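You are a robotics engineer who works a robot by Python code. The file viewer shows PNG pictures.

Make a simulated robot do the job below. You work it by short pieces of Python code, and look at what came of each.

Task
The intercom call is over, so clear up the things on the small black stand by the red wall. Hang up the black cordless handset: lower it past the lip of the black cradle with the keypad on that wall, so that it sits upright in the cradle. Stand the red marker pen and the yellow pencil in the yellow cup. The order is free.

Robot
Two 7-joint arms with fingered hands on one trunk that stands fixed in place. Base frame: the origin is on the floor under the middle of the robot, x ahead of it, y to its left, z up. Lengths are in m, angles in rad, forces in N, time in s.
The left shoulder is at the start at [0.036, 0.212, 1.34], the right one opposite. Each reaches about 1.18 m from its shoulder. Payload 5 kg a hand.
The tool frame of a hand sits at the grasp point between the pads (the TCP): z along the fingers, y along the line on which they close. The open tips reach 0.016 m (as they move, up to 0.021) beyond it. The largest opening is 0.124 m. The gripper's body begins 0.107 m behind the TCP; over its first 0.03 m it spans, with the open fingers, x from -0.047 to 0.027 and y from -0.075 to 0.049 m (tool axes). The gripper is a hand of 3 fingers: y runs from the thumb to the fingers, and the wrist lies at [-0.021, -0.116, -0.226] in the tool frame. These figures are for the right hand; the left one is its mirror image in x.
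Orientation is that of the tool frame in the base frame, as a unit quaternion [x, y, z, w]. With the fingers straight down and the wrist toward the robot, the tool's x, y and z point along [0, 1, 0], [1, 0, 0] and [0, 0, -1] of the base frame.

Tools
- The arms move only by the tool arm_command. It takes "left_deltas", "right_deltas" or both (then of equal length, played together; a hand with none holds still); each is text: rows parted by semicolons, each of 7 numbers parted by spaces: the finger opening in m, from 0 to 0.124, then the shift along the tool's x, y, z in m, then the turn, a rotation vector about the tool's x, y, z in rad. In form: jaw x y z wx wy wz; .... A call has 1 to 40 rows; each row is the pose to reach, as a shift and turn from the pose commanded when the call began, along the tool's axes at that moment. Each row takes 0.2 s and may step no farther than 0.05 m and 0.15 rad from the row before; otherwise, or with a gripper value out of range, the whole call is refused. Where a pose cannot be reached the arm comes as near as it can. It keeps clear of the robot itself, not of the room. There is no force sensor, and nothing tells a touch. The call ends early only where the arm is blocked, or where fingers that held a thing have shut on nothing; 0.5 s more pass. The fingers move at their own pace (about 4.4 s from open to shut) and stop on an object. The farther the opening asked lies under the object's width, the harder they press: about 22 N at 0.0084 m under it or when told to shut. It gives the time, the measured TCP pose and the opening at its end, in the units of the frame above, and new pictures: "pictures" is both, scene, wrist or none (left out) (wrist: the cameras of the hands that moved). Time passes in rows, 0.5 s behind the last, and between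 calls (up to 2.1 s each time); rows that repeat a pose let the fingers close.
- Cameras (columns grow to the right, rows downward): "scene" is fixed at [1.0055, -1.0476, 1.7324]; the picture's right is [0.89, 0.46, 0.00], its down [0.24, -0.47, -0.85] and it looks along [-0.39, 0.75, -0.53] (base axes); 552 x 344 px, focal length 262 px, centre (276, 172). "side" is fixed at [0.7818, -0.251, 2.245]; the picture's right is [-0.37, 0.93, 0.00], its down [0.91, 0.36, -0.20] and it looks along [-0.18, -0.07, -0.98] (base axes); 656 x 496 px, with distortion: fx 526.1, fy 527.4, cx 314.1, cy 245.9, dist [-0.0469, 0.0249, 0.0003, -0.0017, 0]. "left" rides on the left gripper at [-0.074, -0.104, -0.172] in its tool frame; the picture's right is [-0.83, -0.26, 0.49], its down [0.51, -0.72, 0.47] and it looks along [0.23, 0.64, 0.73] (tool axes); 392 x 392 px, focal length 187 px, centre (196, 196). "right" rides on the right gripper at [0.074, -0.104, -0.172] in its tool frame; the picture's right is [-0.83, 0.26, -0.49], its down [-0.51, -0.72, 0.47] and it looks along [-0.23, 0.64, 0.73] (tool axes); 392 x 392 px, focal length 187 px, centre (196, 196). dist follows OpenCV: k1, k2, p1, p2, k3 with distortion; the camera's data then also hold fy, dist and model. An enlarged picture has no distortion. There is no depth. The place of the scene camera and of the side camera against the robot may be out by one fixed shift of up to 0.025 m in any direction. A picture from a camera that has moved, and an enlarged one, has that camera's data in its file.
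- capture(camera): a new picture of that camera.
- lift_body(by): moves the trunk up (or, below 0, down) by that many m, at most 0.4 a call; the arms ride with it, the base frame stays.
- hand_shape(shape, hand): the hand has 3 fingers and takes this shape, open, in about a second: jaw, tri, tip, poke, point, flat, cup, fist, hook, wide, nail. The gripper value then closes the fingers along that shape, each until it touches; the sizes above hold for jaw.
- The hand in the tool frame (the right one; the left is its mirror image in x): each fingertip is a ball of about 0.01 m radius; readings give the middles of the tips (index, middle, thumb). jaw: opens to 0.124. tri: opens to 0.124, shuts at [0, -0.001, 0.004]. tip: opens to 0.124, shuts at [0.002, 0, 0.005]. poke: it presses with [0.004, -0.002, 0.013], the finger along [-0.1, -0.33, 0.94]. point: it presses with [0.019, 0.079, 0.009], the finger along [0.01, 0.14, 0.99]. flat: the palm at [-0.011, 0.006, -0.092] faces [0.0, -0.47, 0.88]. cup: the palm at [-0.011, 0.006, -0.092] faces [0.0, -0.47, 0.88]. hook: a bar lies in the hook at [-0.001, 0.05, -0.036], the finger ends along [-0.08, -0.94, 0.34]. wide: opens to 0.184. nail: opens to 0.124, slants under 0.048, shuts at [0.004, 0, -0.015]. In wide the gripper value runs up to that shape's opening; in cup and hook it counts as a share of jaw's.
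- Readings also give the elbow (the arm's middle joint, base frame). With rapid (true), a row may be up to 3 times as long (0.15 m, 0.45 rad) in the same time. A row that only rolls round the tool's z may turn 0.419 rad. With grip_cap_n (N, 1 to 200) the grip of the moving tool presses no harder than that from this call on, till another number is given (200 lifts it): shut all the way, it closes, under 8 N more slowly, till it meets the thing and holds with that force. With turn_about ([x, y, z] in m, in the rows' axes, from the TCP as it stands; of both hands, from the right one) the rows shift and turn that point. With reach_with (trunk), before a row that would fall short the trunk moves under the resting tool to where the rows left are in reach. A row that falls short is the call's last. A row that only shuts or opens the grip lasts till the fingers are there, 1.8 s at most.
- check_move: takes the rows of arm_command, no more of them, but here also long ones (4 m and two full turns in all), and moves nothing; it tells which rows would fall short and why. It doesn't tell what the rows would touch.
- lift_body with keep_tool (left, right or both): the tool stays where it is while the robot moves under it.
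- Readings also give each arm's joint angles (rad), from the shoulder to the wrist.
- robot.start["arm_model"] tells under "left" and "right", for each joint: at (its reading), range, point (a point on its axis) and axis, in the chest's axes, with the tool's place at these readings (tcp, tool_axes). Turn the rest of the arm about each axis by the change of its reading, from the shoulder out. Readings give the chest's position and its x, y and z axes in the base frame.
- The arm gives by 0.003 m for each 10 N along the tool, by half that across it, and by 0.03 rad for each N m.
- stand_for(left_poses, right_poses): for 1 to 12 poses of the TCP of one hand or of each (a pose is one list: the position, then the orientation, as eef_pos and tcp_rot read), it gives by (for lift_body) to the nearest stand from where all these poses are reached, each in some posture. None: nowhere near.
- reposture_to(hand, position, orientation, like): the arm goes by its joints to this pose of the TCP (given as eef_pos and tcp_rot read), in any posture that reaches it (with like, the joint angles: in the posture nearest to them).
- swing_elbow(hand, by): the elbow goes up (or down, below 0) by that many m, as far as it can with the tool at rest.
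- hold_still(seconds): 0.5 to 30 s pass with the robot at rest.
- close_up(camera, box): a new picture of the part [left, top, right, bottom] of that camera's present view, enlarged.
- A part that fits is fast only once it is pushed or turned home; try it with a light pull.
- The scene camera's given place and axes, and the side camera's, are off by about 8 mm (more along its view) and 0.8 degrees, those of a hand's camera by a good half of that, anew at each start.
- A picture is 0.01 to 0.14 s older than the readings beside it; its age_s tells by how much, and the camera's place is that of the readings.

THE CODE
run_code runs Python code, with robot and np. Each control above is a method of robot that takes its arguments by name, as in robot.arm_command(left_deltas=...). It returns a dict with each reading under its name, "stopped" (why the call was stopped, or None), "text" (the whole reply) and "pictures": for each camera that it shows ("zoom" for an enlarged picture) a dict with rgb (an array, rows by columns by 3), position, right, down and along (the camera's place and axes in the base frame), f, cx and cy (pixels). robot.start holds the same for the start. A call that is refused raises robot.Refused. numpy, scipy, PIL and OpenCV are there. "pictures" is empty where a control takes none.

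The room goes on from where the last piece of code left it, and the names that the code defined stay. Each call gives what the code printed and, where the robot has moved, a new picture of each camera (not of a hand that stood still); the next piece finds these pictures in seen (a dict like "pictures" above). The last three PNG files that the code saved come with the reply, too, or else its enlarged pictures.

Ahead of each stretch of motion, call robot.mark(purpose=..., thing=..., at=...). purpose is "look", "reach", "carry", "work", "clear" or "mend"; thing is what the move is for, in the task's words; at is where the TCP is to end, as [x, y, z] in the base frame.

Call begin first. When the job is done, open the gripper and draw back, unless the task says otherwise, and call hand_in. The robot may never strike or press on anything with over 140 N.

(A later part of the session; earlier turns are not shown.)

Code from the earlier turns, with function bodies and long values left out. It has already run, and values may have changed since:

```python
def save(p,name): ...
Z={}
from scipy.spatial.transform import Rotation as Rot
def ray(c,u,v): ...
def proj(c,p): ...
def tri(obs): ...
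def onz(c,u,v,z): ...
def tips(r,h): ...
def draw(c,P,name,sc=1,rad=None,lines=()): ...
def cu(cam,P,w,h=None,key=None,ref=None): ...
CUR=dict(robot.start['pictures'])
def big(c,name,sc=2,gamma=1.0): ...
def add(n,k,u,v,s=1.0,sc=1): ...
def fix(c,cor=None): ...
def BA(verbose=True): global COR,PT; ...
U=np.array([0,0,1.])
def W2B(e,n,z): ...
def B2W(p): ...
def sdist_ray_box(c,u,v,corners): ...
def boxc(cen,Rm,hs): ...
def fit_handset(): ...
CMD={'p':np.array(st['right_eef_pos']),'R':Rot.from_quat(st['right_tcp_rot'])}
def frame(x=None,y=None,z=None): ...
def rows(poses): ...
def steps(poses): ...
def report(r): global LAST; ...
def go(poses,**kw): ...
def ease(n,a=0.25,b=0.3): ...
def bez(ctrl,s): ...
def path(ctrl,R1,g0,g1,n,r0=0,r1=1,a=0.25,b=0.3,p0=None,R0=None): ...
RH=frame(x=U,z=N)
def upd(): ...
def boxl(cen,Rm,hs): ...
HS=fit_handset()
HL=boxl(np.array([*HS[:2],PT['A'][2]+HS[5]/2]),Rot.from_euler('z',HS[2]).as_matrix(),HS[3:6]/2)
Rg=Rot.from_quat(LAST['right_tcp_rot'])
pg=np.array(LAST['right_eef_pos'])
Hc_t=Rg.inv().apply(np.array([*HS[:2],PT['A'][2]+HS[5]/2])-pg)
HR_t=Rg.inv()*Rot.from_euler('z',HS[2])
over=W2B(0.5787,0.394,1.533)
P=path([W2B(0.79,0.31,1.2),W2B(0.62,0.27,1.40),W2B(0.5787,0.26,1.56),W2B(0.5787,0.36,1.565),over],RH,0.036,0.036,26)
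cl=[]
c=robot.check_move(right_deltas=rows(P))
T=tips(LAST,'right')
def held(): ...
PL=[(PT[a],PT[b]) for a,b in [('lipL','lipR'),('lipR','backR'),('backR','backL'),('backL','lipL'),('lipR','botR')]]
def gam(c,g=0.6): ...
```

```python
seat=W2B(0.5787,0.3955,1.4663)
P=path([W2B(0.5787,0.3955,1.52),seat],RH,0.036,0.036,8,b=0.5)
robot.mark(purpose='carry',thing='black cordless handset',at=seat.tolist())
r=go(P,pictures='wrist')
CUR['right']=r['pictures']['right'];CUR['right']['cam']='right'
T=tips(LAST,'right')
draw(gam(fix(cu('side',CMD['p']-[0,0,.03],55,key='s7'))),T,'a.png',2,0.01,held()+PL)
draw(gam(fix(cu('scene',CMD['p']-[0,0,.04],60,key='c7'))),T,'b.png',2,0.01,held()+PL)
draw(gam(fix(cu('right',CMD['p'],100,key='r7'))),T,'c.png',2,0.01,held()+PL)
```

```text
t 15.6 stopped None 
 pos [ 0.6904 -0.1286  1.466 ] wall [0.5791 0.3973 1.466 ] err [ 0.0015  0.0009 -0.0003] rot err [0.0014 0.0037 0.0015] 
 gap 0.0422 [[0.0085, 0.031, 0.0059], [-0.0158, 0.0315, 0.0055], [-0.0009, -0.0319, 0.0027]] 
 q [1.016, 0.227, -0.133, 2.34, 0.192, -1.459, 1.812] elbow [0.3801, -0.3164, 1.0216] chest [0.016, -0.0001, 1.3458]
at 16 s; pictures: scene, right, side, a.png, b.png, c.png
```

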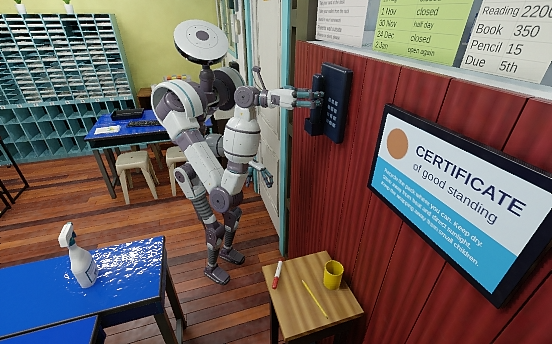

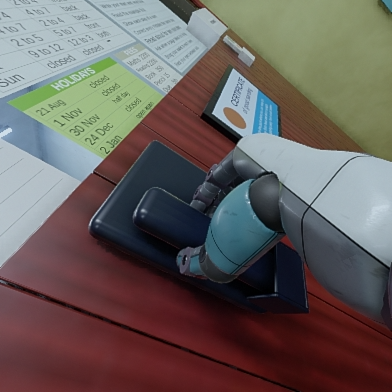

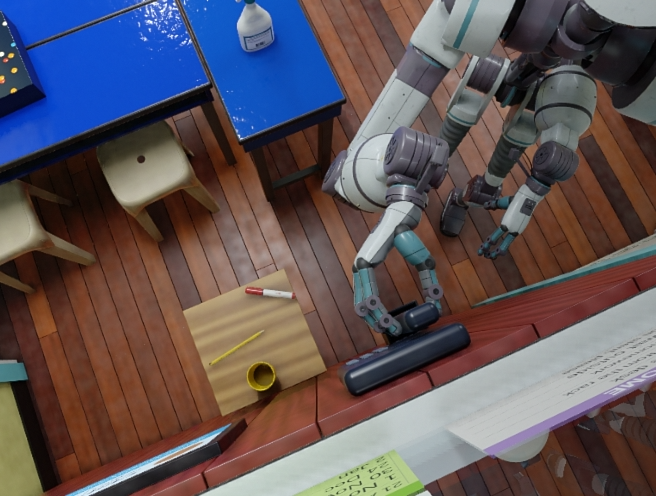

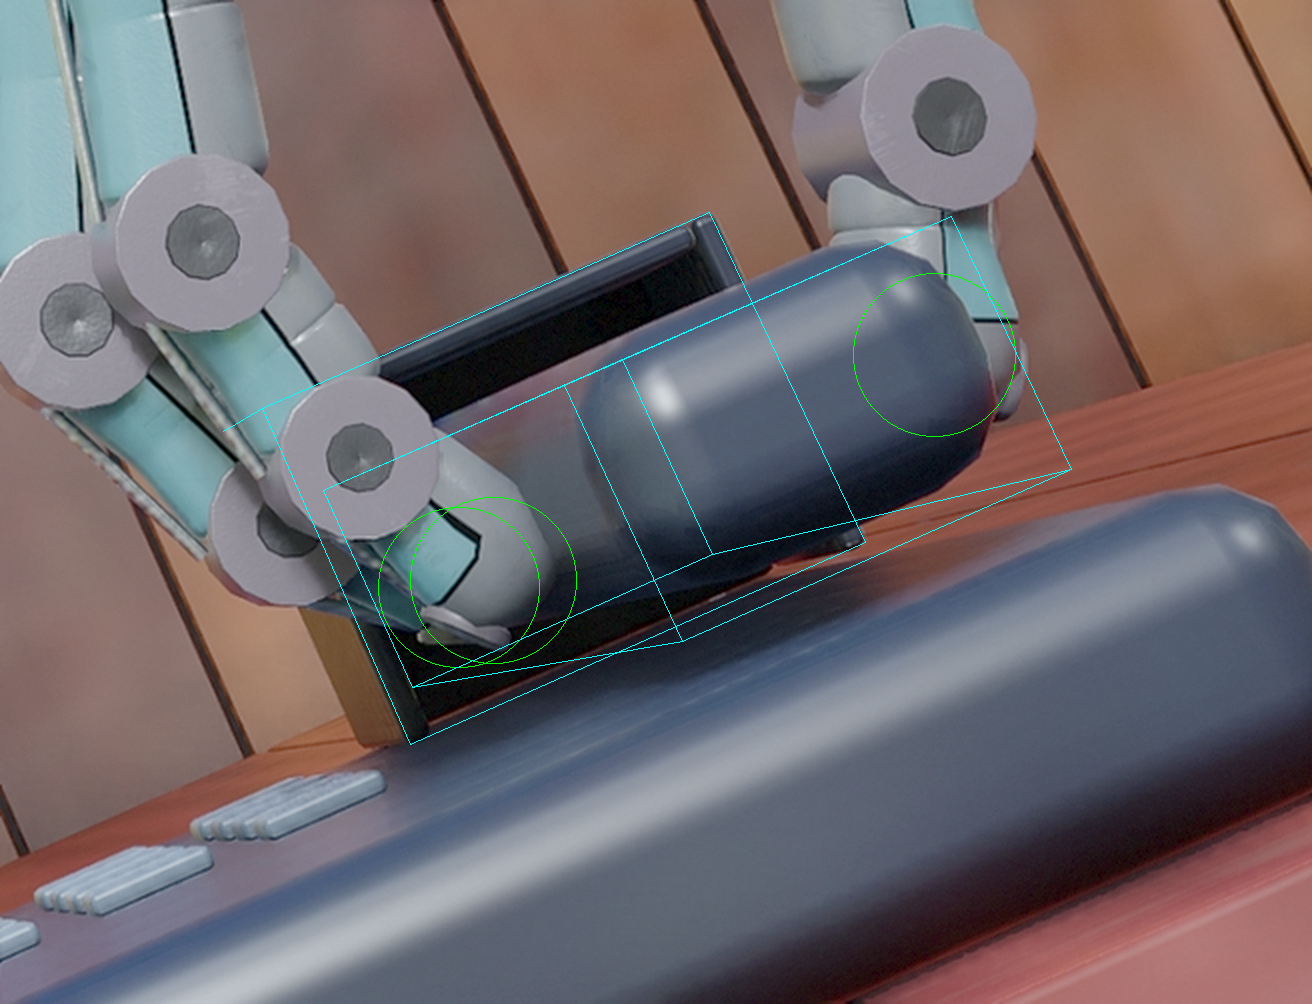

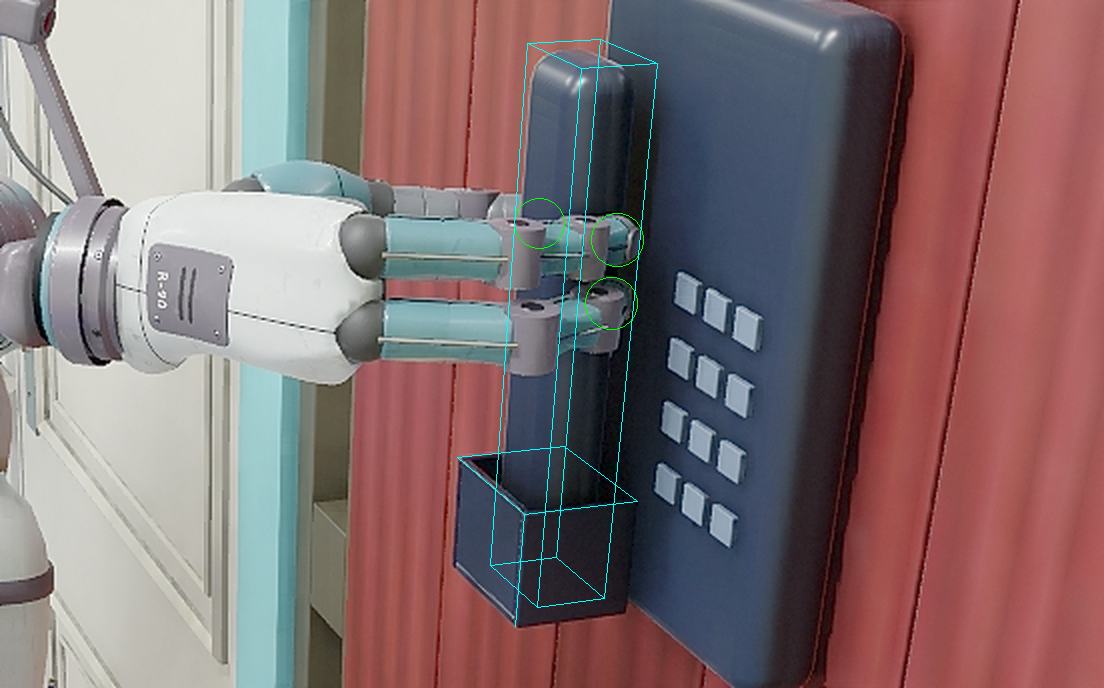

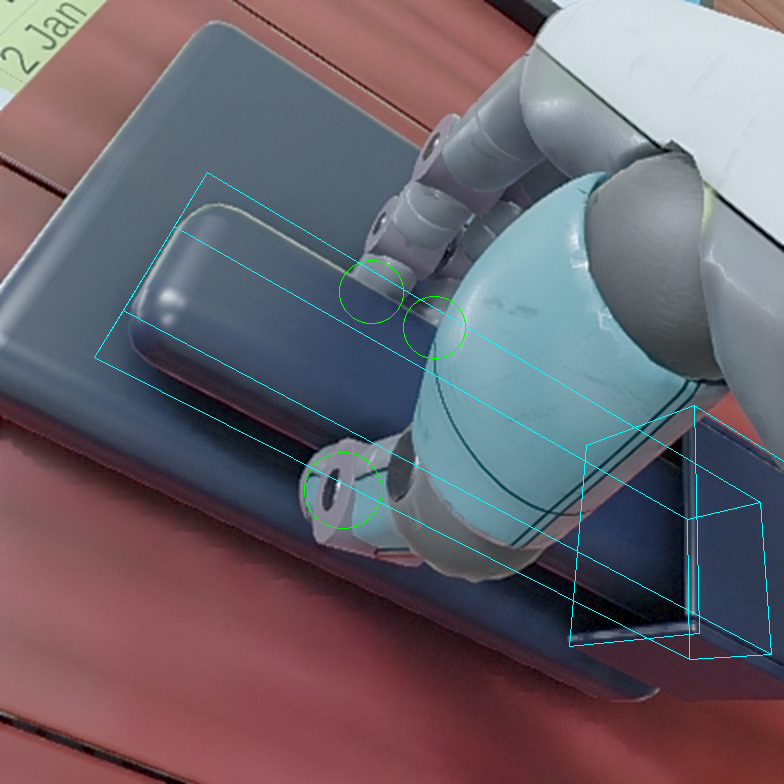

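```python
back=W2B(0.585,0.305,1.455)
robot.mark(purpose='clear',thing='black cordless handset',at=back.tolist())
P=[(0.07,CMD['p'],RH)]+path([W2B(0.5787,0.33,1.4663),back],RH,0.072,0.085,5,a=0.4,b=0.2)
r=go(P)
robot.mark(purpose='reach',thing='red marker pen',at=[0.679,-0.389,0.80])
r=robot.hand_shape(shape='nail',hand='right');report(r);print(r['text'])
```

```text
t 18.6 stopped None 
 pos [ 0.6291 -0.1979  1.4558] wall [0.5848 0.3049 1.4558] err [-0.0002  0.0001  0.0008] rot err [0.0014 0.0037 0.0015] 
 gap 0.0851 [[0.0097, 0.0517, 0.0053], [-0.0162, 0.0511, 0.0053], [-0.0002, -0.0528, 0.0037]] 
 q [0.927, 0.326, 0.051, 2.475, 0.377, -1.51, 1.791] elbow [0.342, -0.3674, 1.0032] chest [0.0162, 0.0001, 1.3453]
t 19.5 stopped None 
 pos [ 0.6292 -0.1979  1.4559] wall [0.5848 0.305  1.4559] err [-0.0001  0.0001  0.0009] rot err [0.0014 0.0037 0.0015] 
 gap 0.1182 [[-0.0004, 0.071, 0.0033], [-0.0128, -0.0038, -0.0554], [0.0014, -0.0723, 0.0021]] 
 q [0.927, 0.326, 0.051, 2.475, 0.375, -1.51, 1.791] elbow [0.342, -0.3674, 1.0032] chest [0.0161, -0.0002, 1.3453]
t: 19.5
left_eef_pos: [0.3041, 0.0696, 0.8288]
left_tcp_rot: [0.643, 0.74, -0.039, 0.193]
left_finger_gap: 0.1234
left_shape: jaw
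left_fingertips: [[-0.009, 0.0711, 0.0048], [0.015, 0.0709, 0.0048], [-0.0003, -0.0725, 0.0017]]
left_joint angles: [-0.621, -0.223, -0.129, 2.51, 0.084, -0.768, 0.024]
left_elbow: [-0.3024, 0.0993, 1.0238]
right_eef_pos: [0.6292, -0.1979, 1.4559]
right_tcp_rot: [0.652, 0.27, 0.654, -0.272]
right_finger_gap: 0.1182
right_shape: nail
right_fingertips: [[-0.0004, 0.071, 0.0033], [-0.0128, -0.0038, -0.0554], [0.0014, -0.0723, 0.0021]]
right_joint angles: [0.927, 0.326, 0.051, 2.475, 0.375, -1.51, 1.791]
right_elbow: [0.342, -0.3674, 1.0032]
trunk travel left (down, up): [-0.524, 0.04]
chest position: [0.0161, -0.0002, 1.3453]
chest axes: [[0.9634, 0.0, -0.268], [0.0, 1.0, 0.0], [0.268, 0.0, 0.9634]]
at 19 s; pictures: scene, right, side
```

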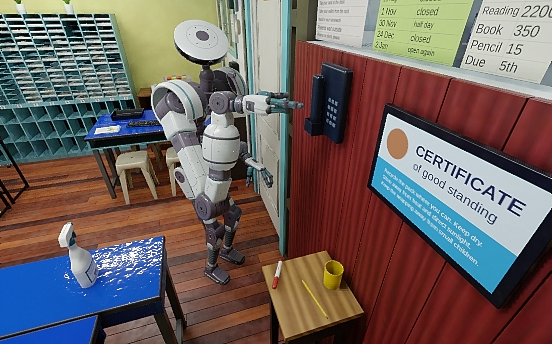

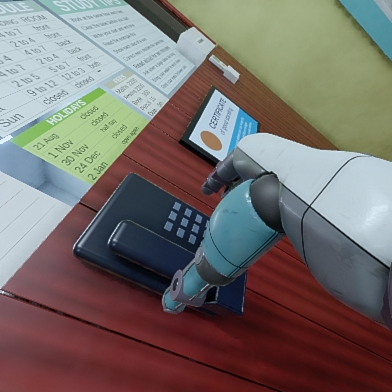

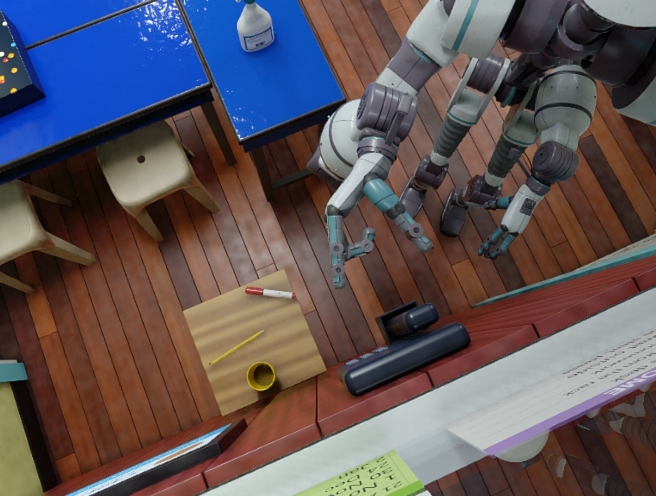

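```python
upd()
big(cu('scene',[0.69,-0.13,1.43],70),'a.png',gamma=0.7)
big(cu('side',[0.64,-0.18,1.45],90),'b.png',gamma=0.7)
ZT=PT['A'][2]
m0=onz(fix(Z['s3']),351/2,438/2,ZT+0.009); m1=onz(fix(Z['s3']),941/2,507/2,ZT+0.009)
md=(m1-m0)/np.linalg.norm(m1-m0); ML=np.linalg.norm(m1-m0)
print(m0,m1,md,ML,PT['mtxt'],PT['mcap'])
RM=frame(x=md,z=-U)
gm=m1-md*0.040
Pm=gm-RM.apply([0.003,0,0]); Pm[2]=ZT+0.035
PA=path([W2B(0.66,0.25,1.3),Pm+[0,0,0.2],Pm],RM,0.118,0.030,23,r1=0.85,a=0.15)
print(steps(PA).max(0))
print(robot.check_move(right_deltas=rows(PA))['text'])
p0=onz(fix(Z['side_stand']),195,325,ZT+0.004); p1=onz(fix(Z['s1']),575/2,191/2,ZT+0.004)
pd=(p1-p0)/np.linalg.norm(p1-p0); RP=frame(x=pd,z=-U); print(p0,p1,pd,np.linalg.norm(p1-p0))
def Rcup(yaw,pitch):
    h=np.array([np.cos(np.radians(yaw)),np.sin(np.radians(yaw)),0]);t=np.radians(pitch)
    return frame(x=U*np.cos(t)+h*np.sin(t),z=h*np.cos(t)-U*np.sin(t))
cup=PT['cup']
for yaw in [45,30,15]:
    full=[PA[7],PA[15],PA[-1],(0.03,Pm-[0,0,0.035],RM),(0,Pm+[0,0,0.1],RM),(0,cup+[0,0,0.14],Rcup(yaw,20)),(0,cup+[0,0,0.03],Rcup(yaw,20)),(0,cup+[-.08,-.08,0.08],Rcup(yaw,30)),(0,p1-pd*0.06+[0,0,.1],RP),(0,p1-pd*0.06,RP)]
    print(yaw,robot.check_move(right_deltas=rows(full))['text'])
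```

```text
[ 0.7048 -0.4833  0.807 ] [ 0.6693 -0.3521  0.807 ] [-0.2611  0.9653  0.    ] 0.135898759051157 [ 0.6802 -0.3966  0.8173] [ 0.705  -0.4828  0.81  ]
[0.037  0.1202]
every row is in reach
right fingertips at the last pose, as now bent (base frame): [[0.748, -0.375, 0.83], [0.68, -0.407, 0.888], [0.61, -0.413, 0.831]]
[ 0.9248 -0.4931  0.802 ] [ 0.7846 -0.3919  0.802 ] [-0.8107  0.5855  0.    ] 0.17292680166911523
45 every row is in reach
right fingertips at the last pose, as now bent (base frame): [[0.874, -0.37, 0.799], [0.841, -0.438, 0.857], [0.79, -0.486, 0.8]]
30 every row is in reach
right fingertips at the last pose, as now bent (base frame): [[0.874, -0.37, 0.799], [0.841, -0.438, 0.857], [0.79, -0.486, 0.8]]
15 every row is in reach
right fingertips at the last pose, as now bent (base frame): [[0.874, -0.37, 0.799], [0.841, -0.438, 0.857], [0.79, -0.486, 0.8]]
at 19 s; pictures: scene, side, a.png, b.png
```

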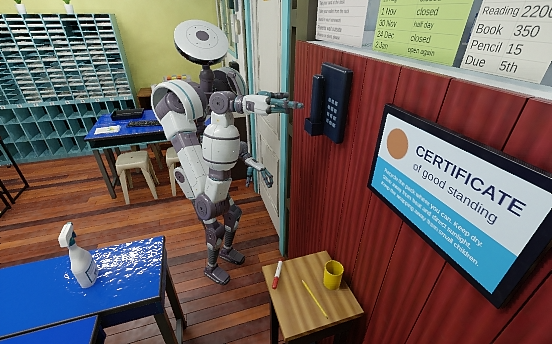

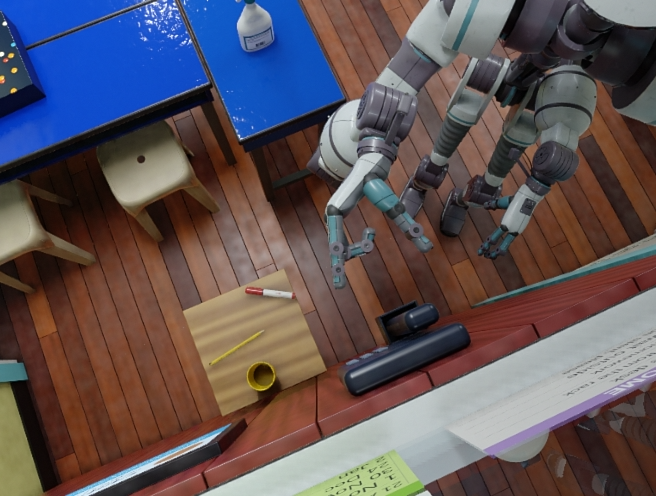

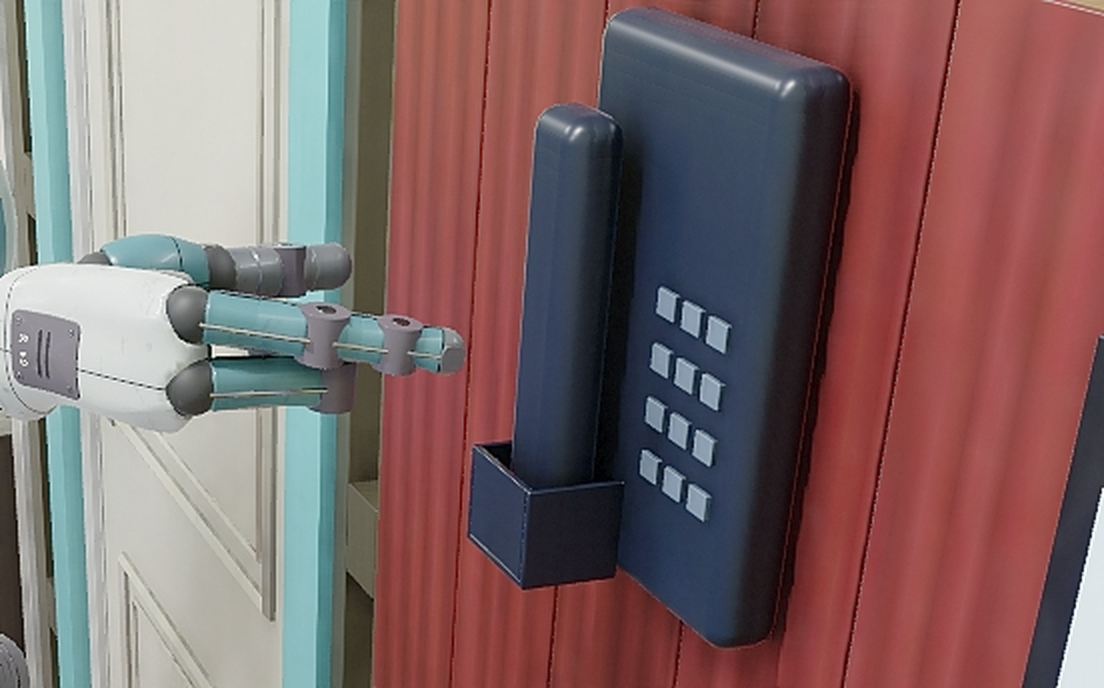

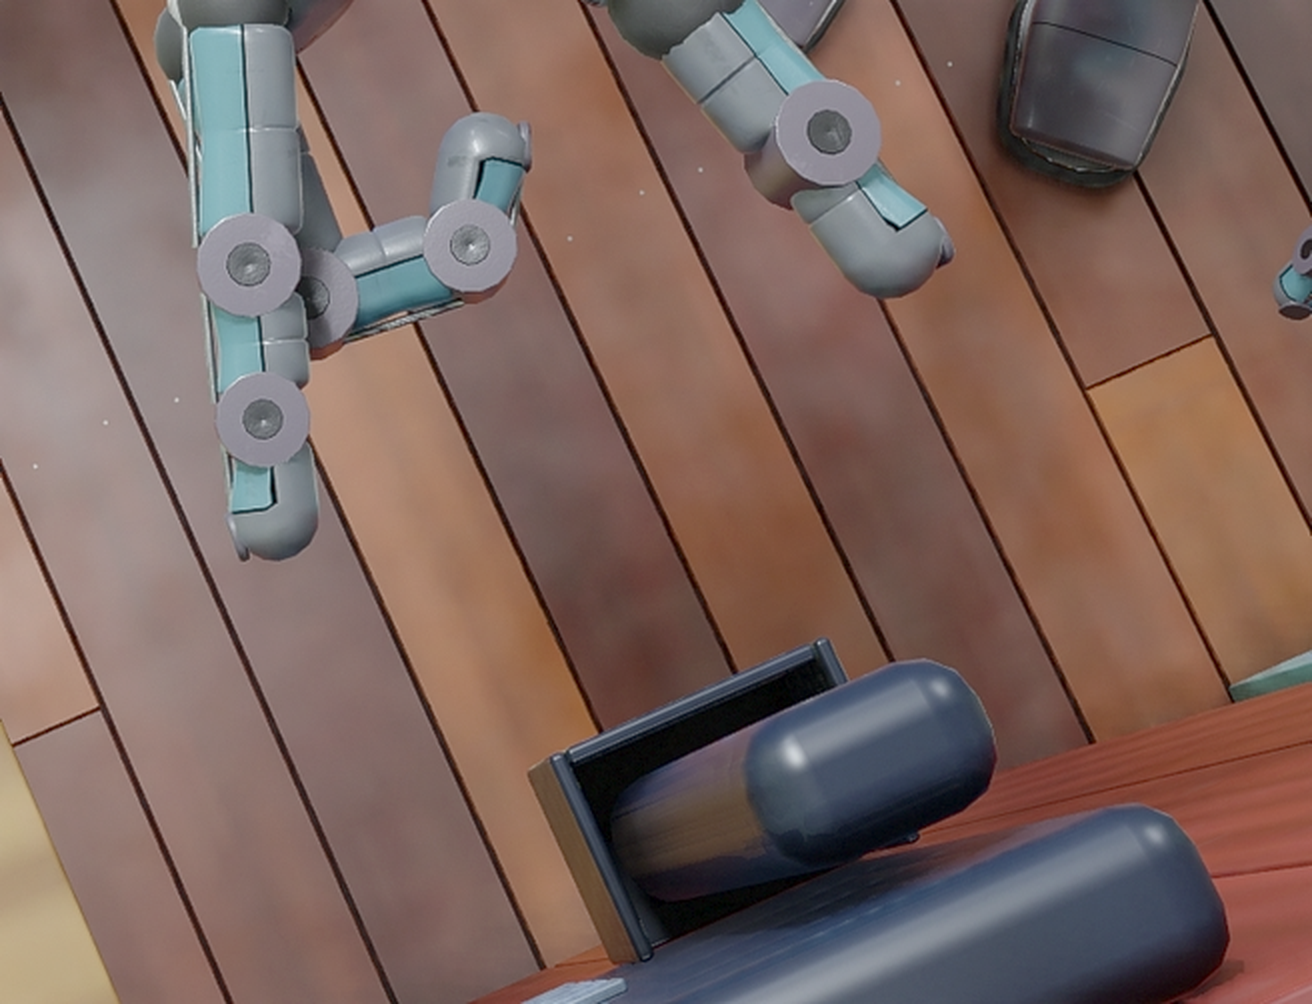

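```python
gm=m1-md*0.042
Pm=gm-RM.apply([0.003,0,0]); Pm[2]=ZT+0.033
PA=path([W2B(0.66,0.25,1.3),Pm+[0,0,0.2],Pm],RM,0.112,0.030,23,r1=0.85,a=0.15)
robot.mark(purpose='reach',thing='red marker pen',at=[Pm[0],Pm[1],ZT+0.002])
r=go(PA,pictures='wrist')
def views(P=None,lines=(),wr=70,ws=55,wc=46,key=None,g=0.75):
    P=CMD['p'] if P is None else P
    c=robot.capture(camera='right')['pictures']['right'];c['cam']='right';CUR['right']=c
    T=tips(LAST,'right')[[0,2]]
    for cam,w,nm in [('side',ws,'a'),('scene',wc,'b'),('right',wr,'c')]:
        draw(gam(fix(cu(cam,P,w,key=key and {'side':'s','scene':'c','right':'r'}[cam]+key)),g),T,nm+'.png',2,0.01,lines)
TLn=[(PT[a],PT[b]) for a,b in['AB','BC','CD','DA']]
views(lines=[(m0,m1),(p0,p1)]+TLn,key='8',wr=100)
```

```text
t 24.4 stopped None 
 pos [ 0.679  -0.397   0.8317] wall [0.7608 0.1994 0.8317] err [-0.0021 -0.0014  0.0007] rot err [ 0.0028  0.0004 -0.0024] 
 gap 0.0285 [[0.0057, 0.0239, -0.0142], [-0.0127, -0.0034, -0.0555], [0.0037, -0.0259, -0.016]] 
 q [0.506, 0.826, -0.286, 1.728, 0.829, -1.052, 0.049] elbow [0.1473, -0.5563, 1.0232] chest [0.0161, -0.0001, 1.3454]
at 24 s; pictures: scene, right, side, a.png, b.png, c.png
```

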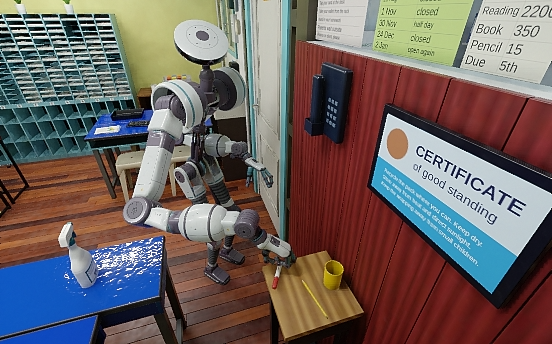

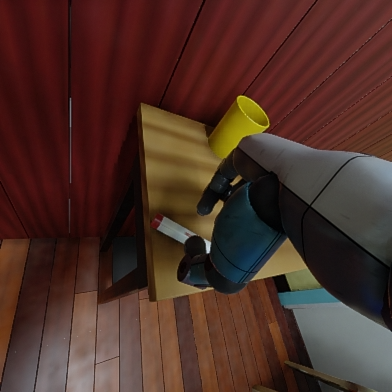

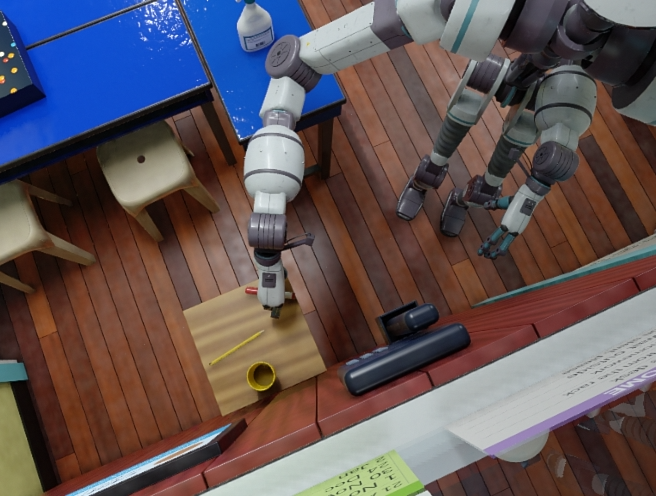

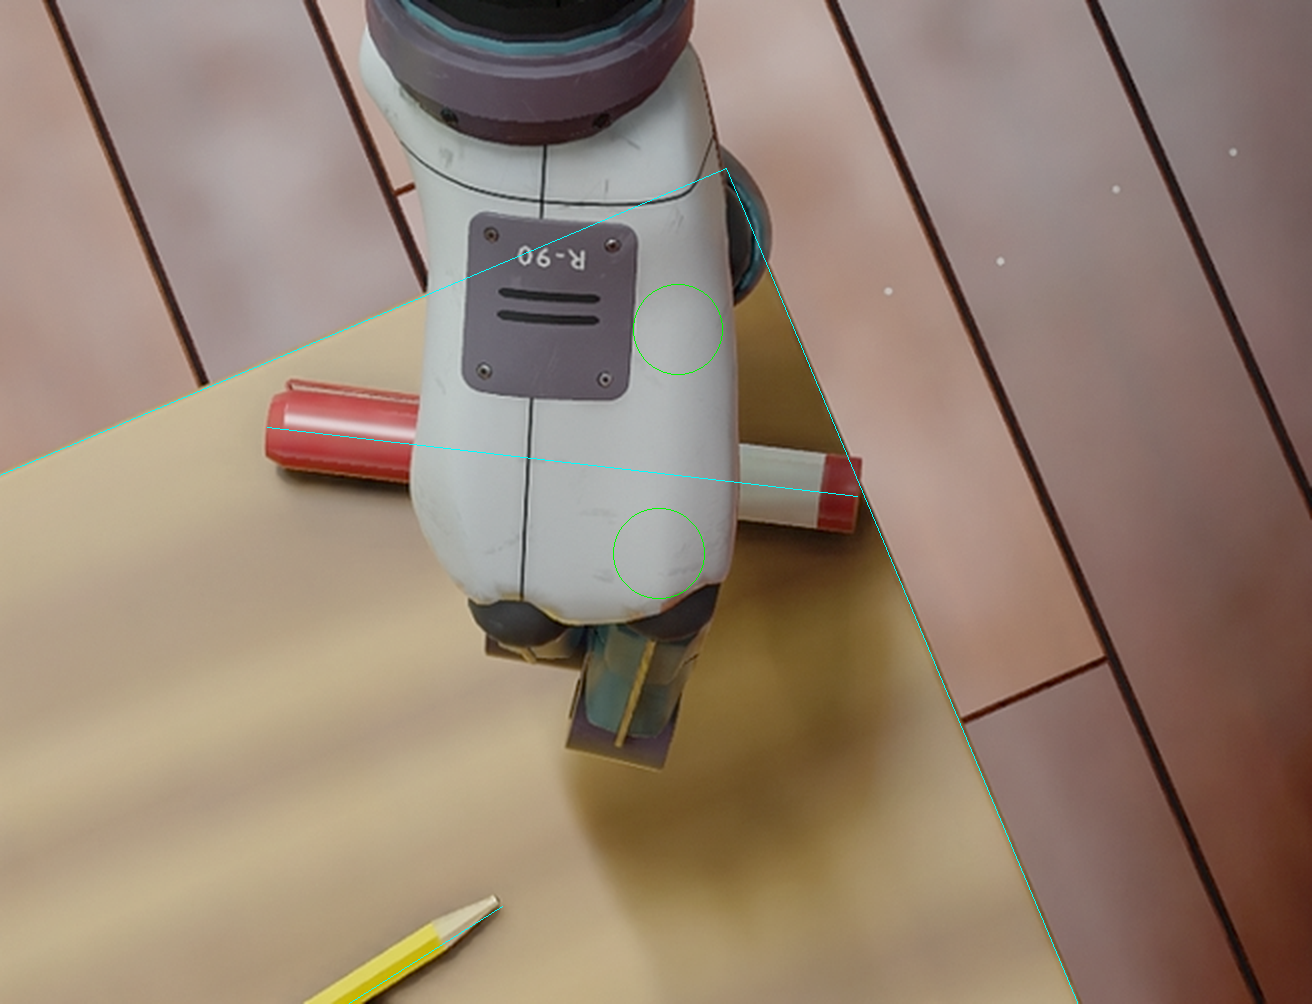

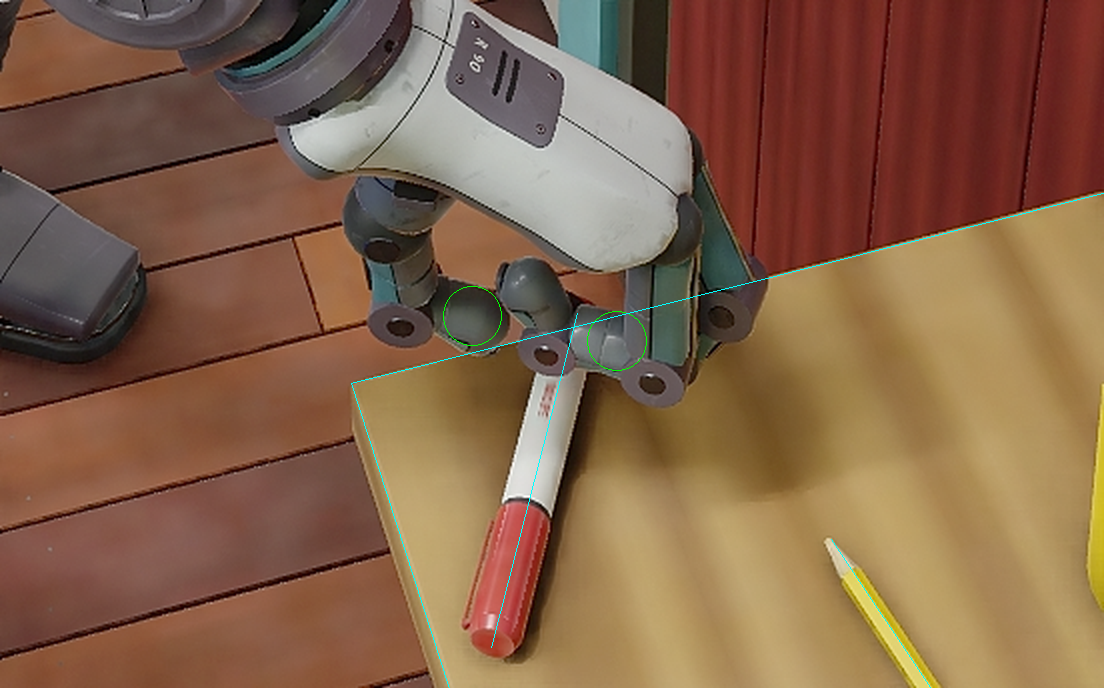

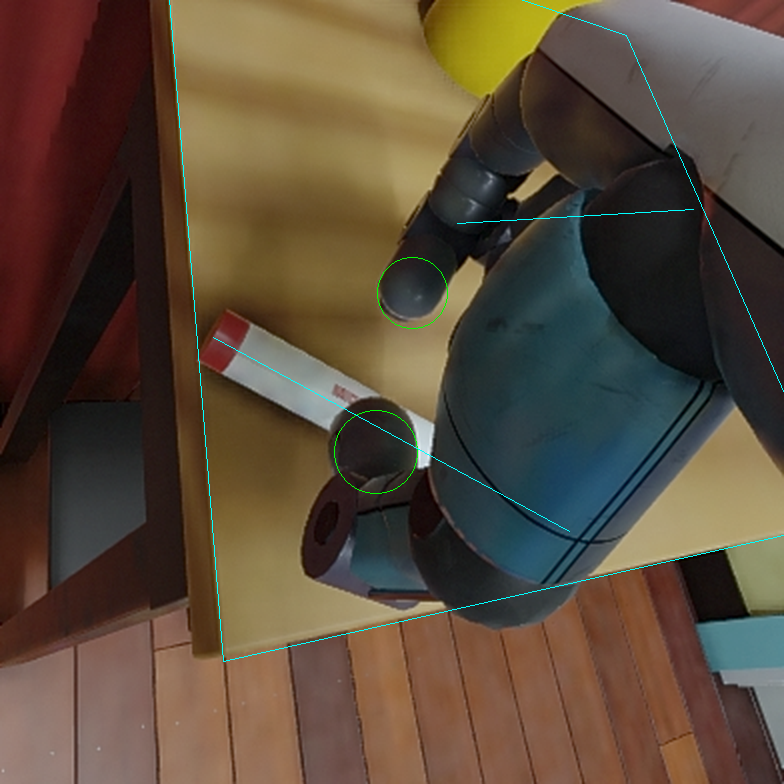

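```python
ZT=0.7995
Pg=gm-RM.apply([0.0045,-0.001,0]); Pg[2]=0.7965
robot.mark(purpose='reach',thing='red marker pen',at=Pg.tolist())
P=path([Pg+[0,0,0.02],Pg],RM,0.030,0.030,5,a=0.2,b=0.6)
r=go(P+[(0.03,Pg,RM),(0,Pg,RM)],grip_cap_n=8)
views(lines=[(m0,m1)],key='9',wr=70)
```

```text
t 27.3 stopped None 
 pos [ 0.6818 -0.3961  0.7954] wall [0.7622 0.202  0.7954] err [-0.0006  0.0007 -0.0011] rot err [ 0.0028  0.0004 -0.0024] 
 gap 0.0097 [[0.0053, 0.0126, -0.0135], [-0.0127, -0.0047, -0.0654], [0.003, -0.0192, -0.0159]] 
 q [0.49, 0.799, -0.302, 1.676, 0.812, -0.998, 0.023] elbow [0.1446, -0.549, 1.0158] chest [0.0161, -0.0001, 1.3454]
at 27 s; pictures: scene, right, side, a.png, b.png, c.png
```

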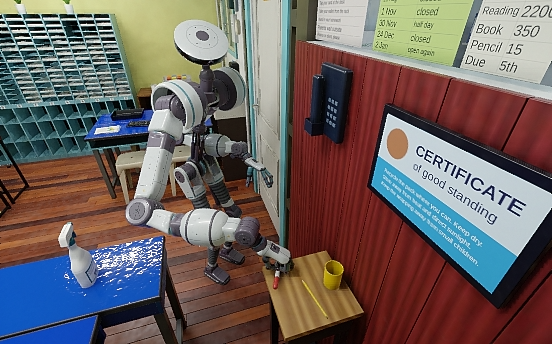

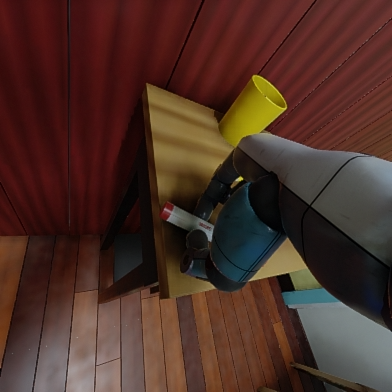

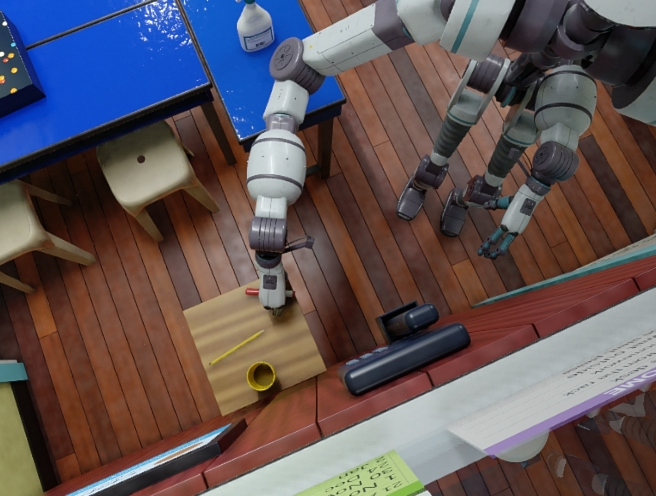

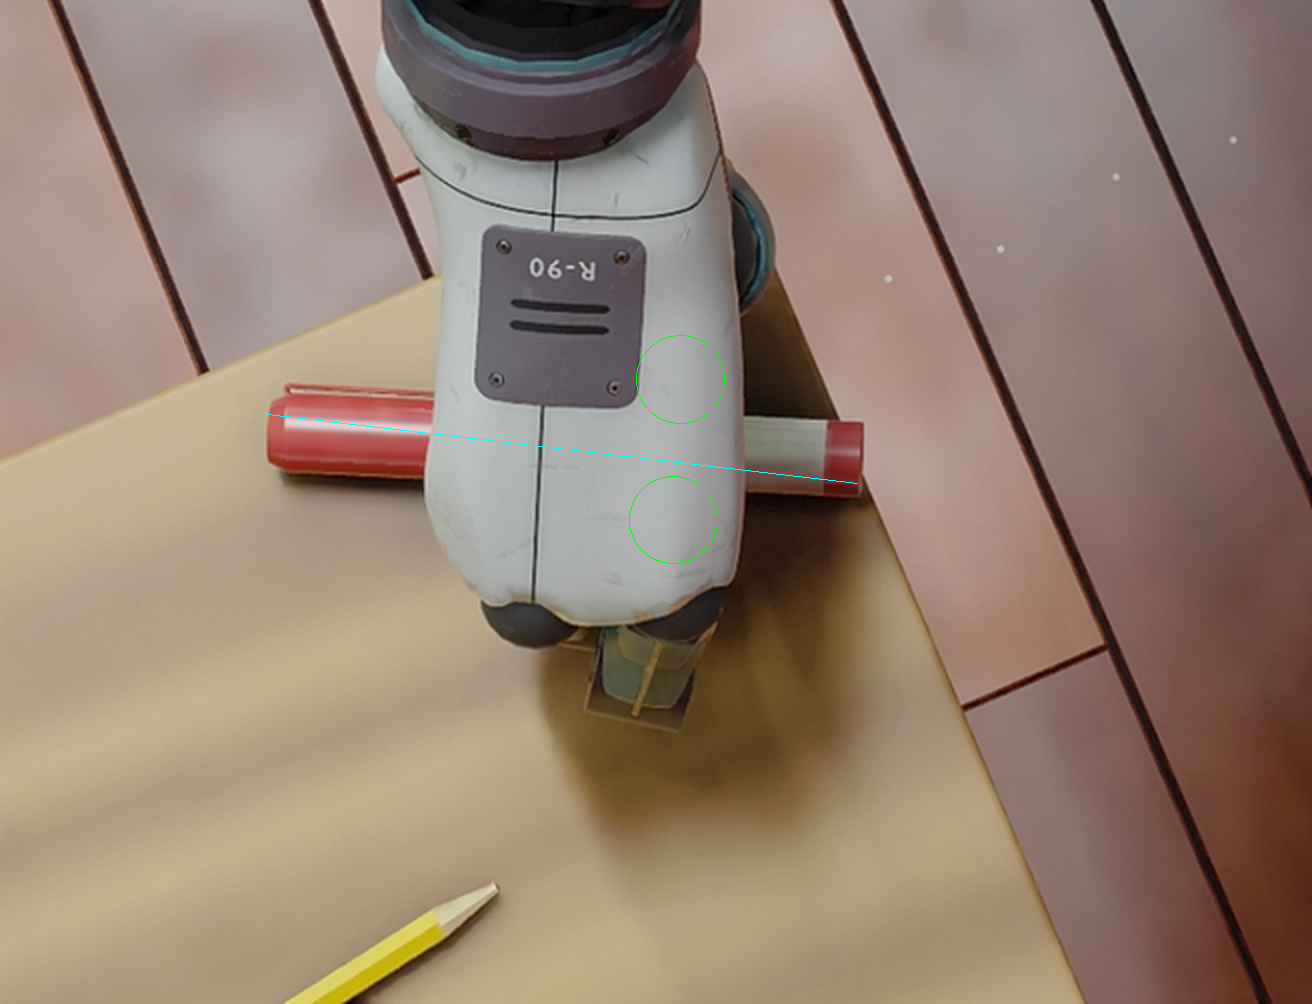

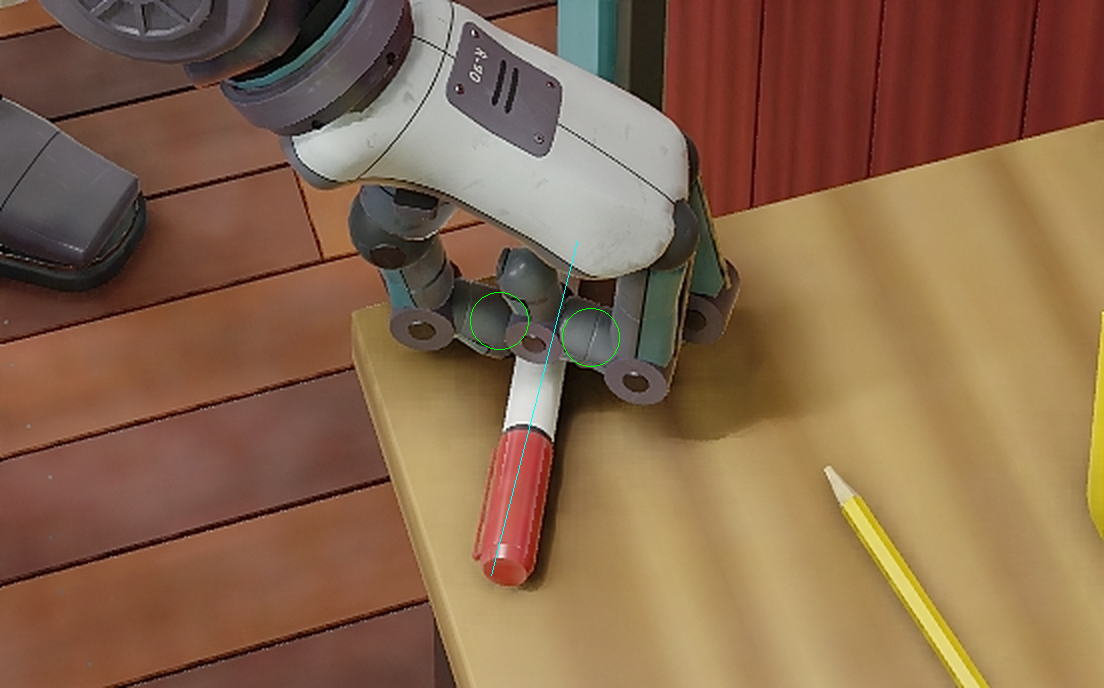

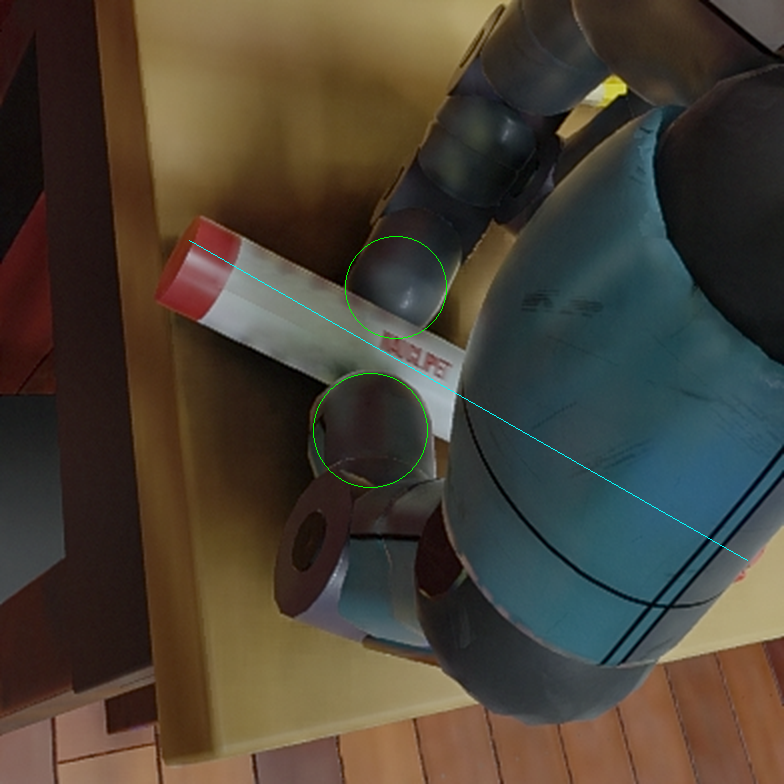

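```python
robot.mark(purpose='carry',thing='red marker pen',at=(PT['cup']+[0,0,0.03]).tolist())
r=go([(0,Pg+[0,0,z],RM) for z in [0.006,0.014,0.022,0.032,0.044]])
views(key='10',wr=70)
```

```text
t 28.7 stopped None 
 pos [ 0.6817 -0.395   0.8402] wall [0.7613 0.2027 0.8402] err [-0.0007  0.0018 -0.0003] rot err [-0.      0.     -0.0024] 
 gap 0.0096 [[0.0053, 0.0126, -0.0135], [-0.0123, -0.0029, -0.0717], [0.003, -0.0192, -0.0159]] 
 q [0.513, 0.829, -0.284, 1.738, 0.831, -1.065, 0.058] elbow [0.1493, -0.558, 1.0284] chest [0.0159, 0.0, 1.3455]
at 29 s; pictures: scene, right, side, a.png, b.png, c.png
```

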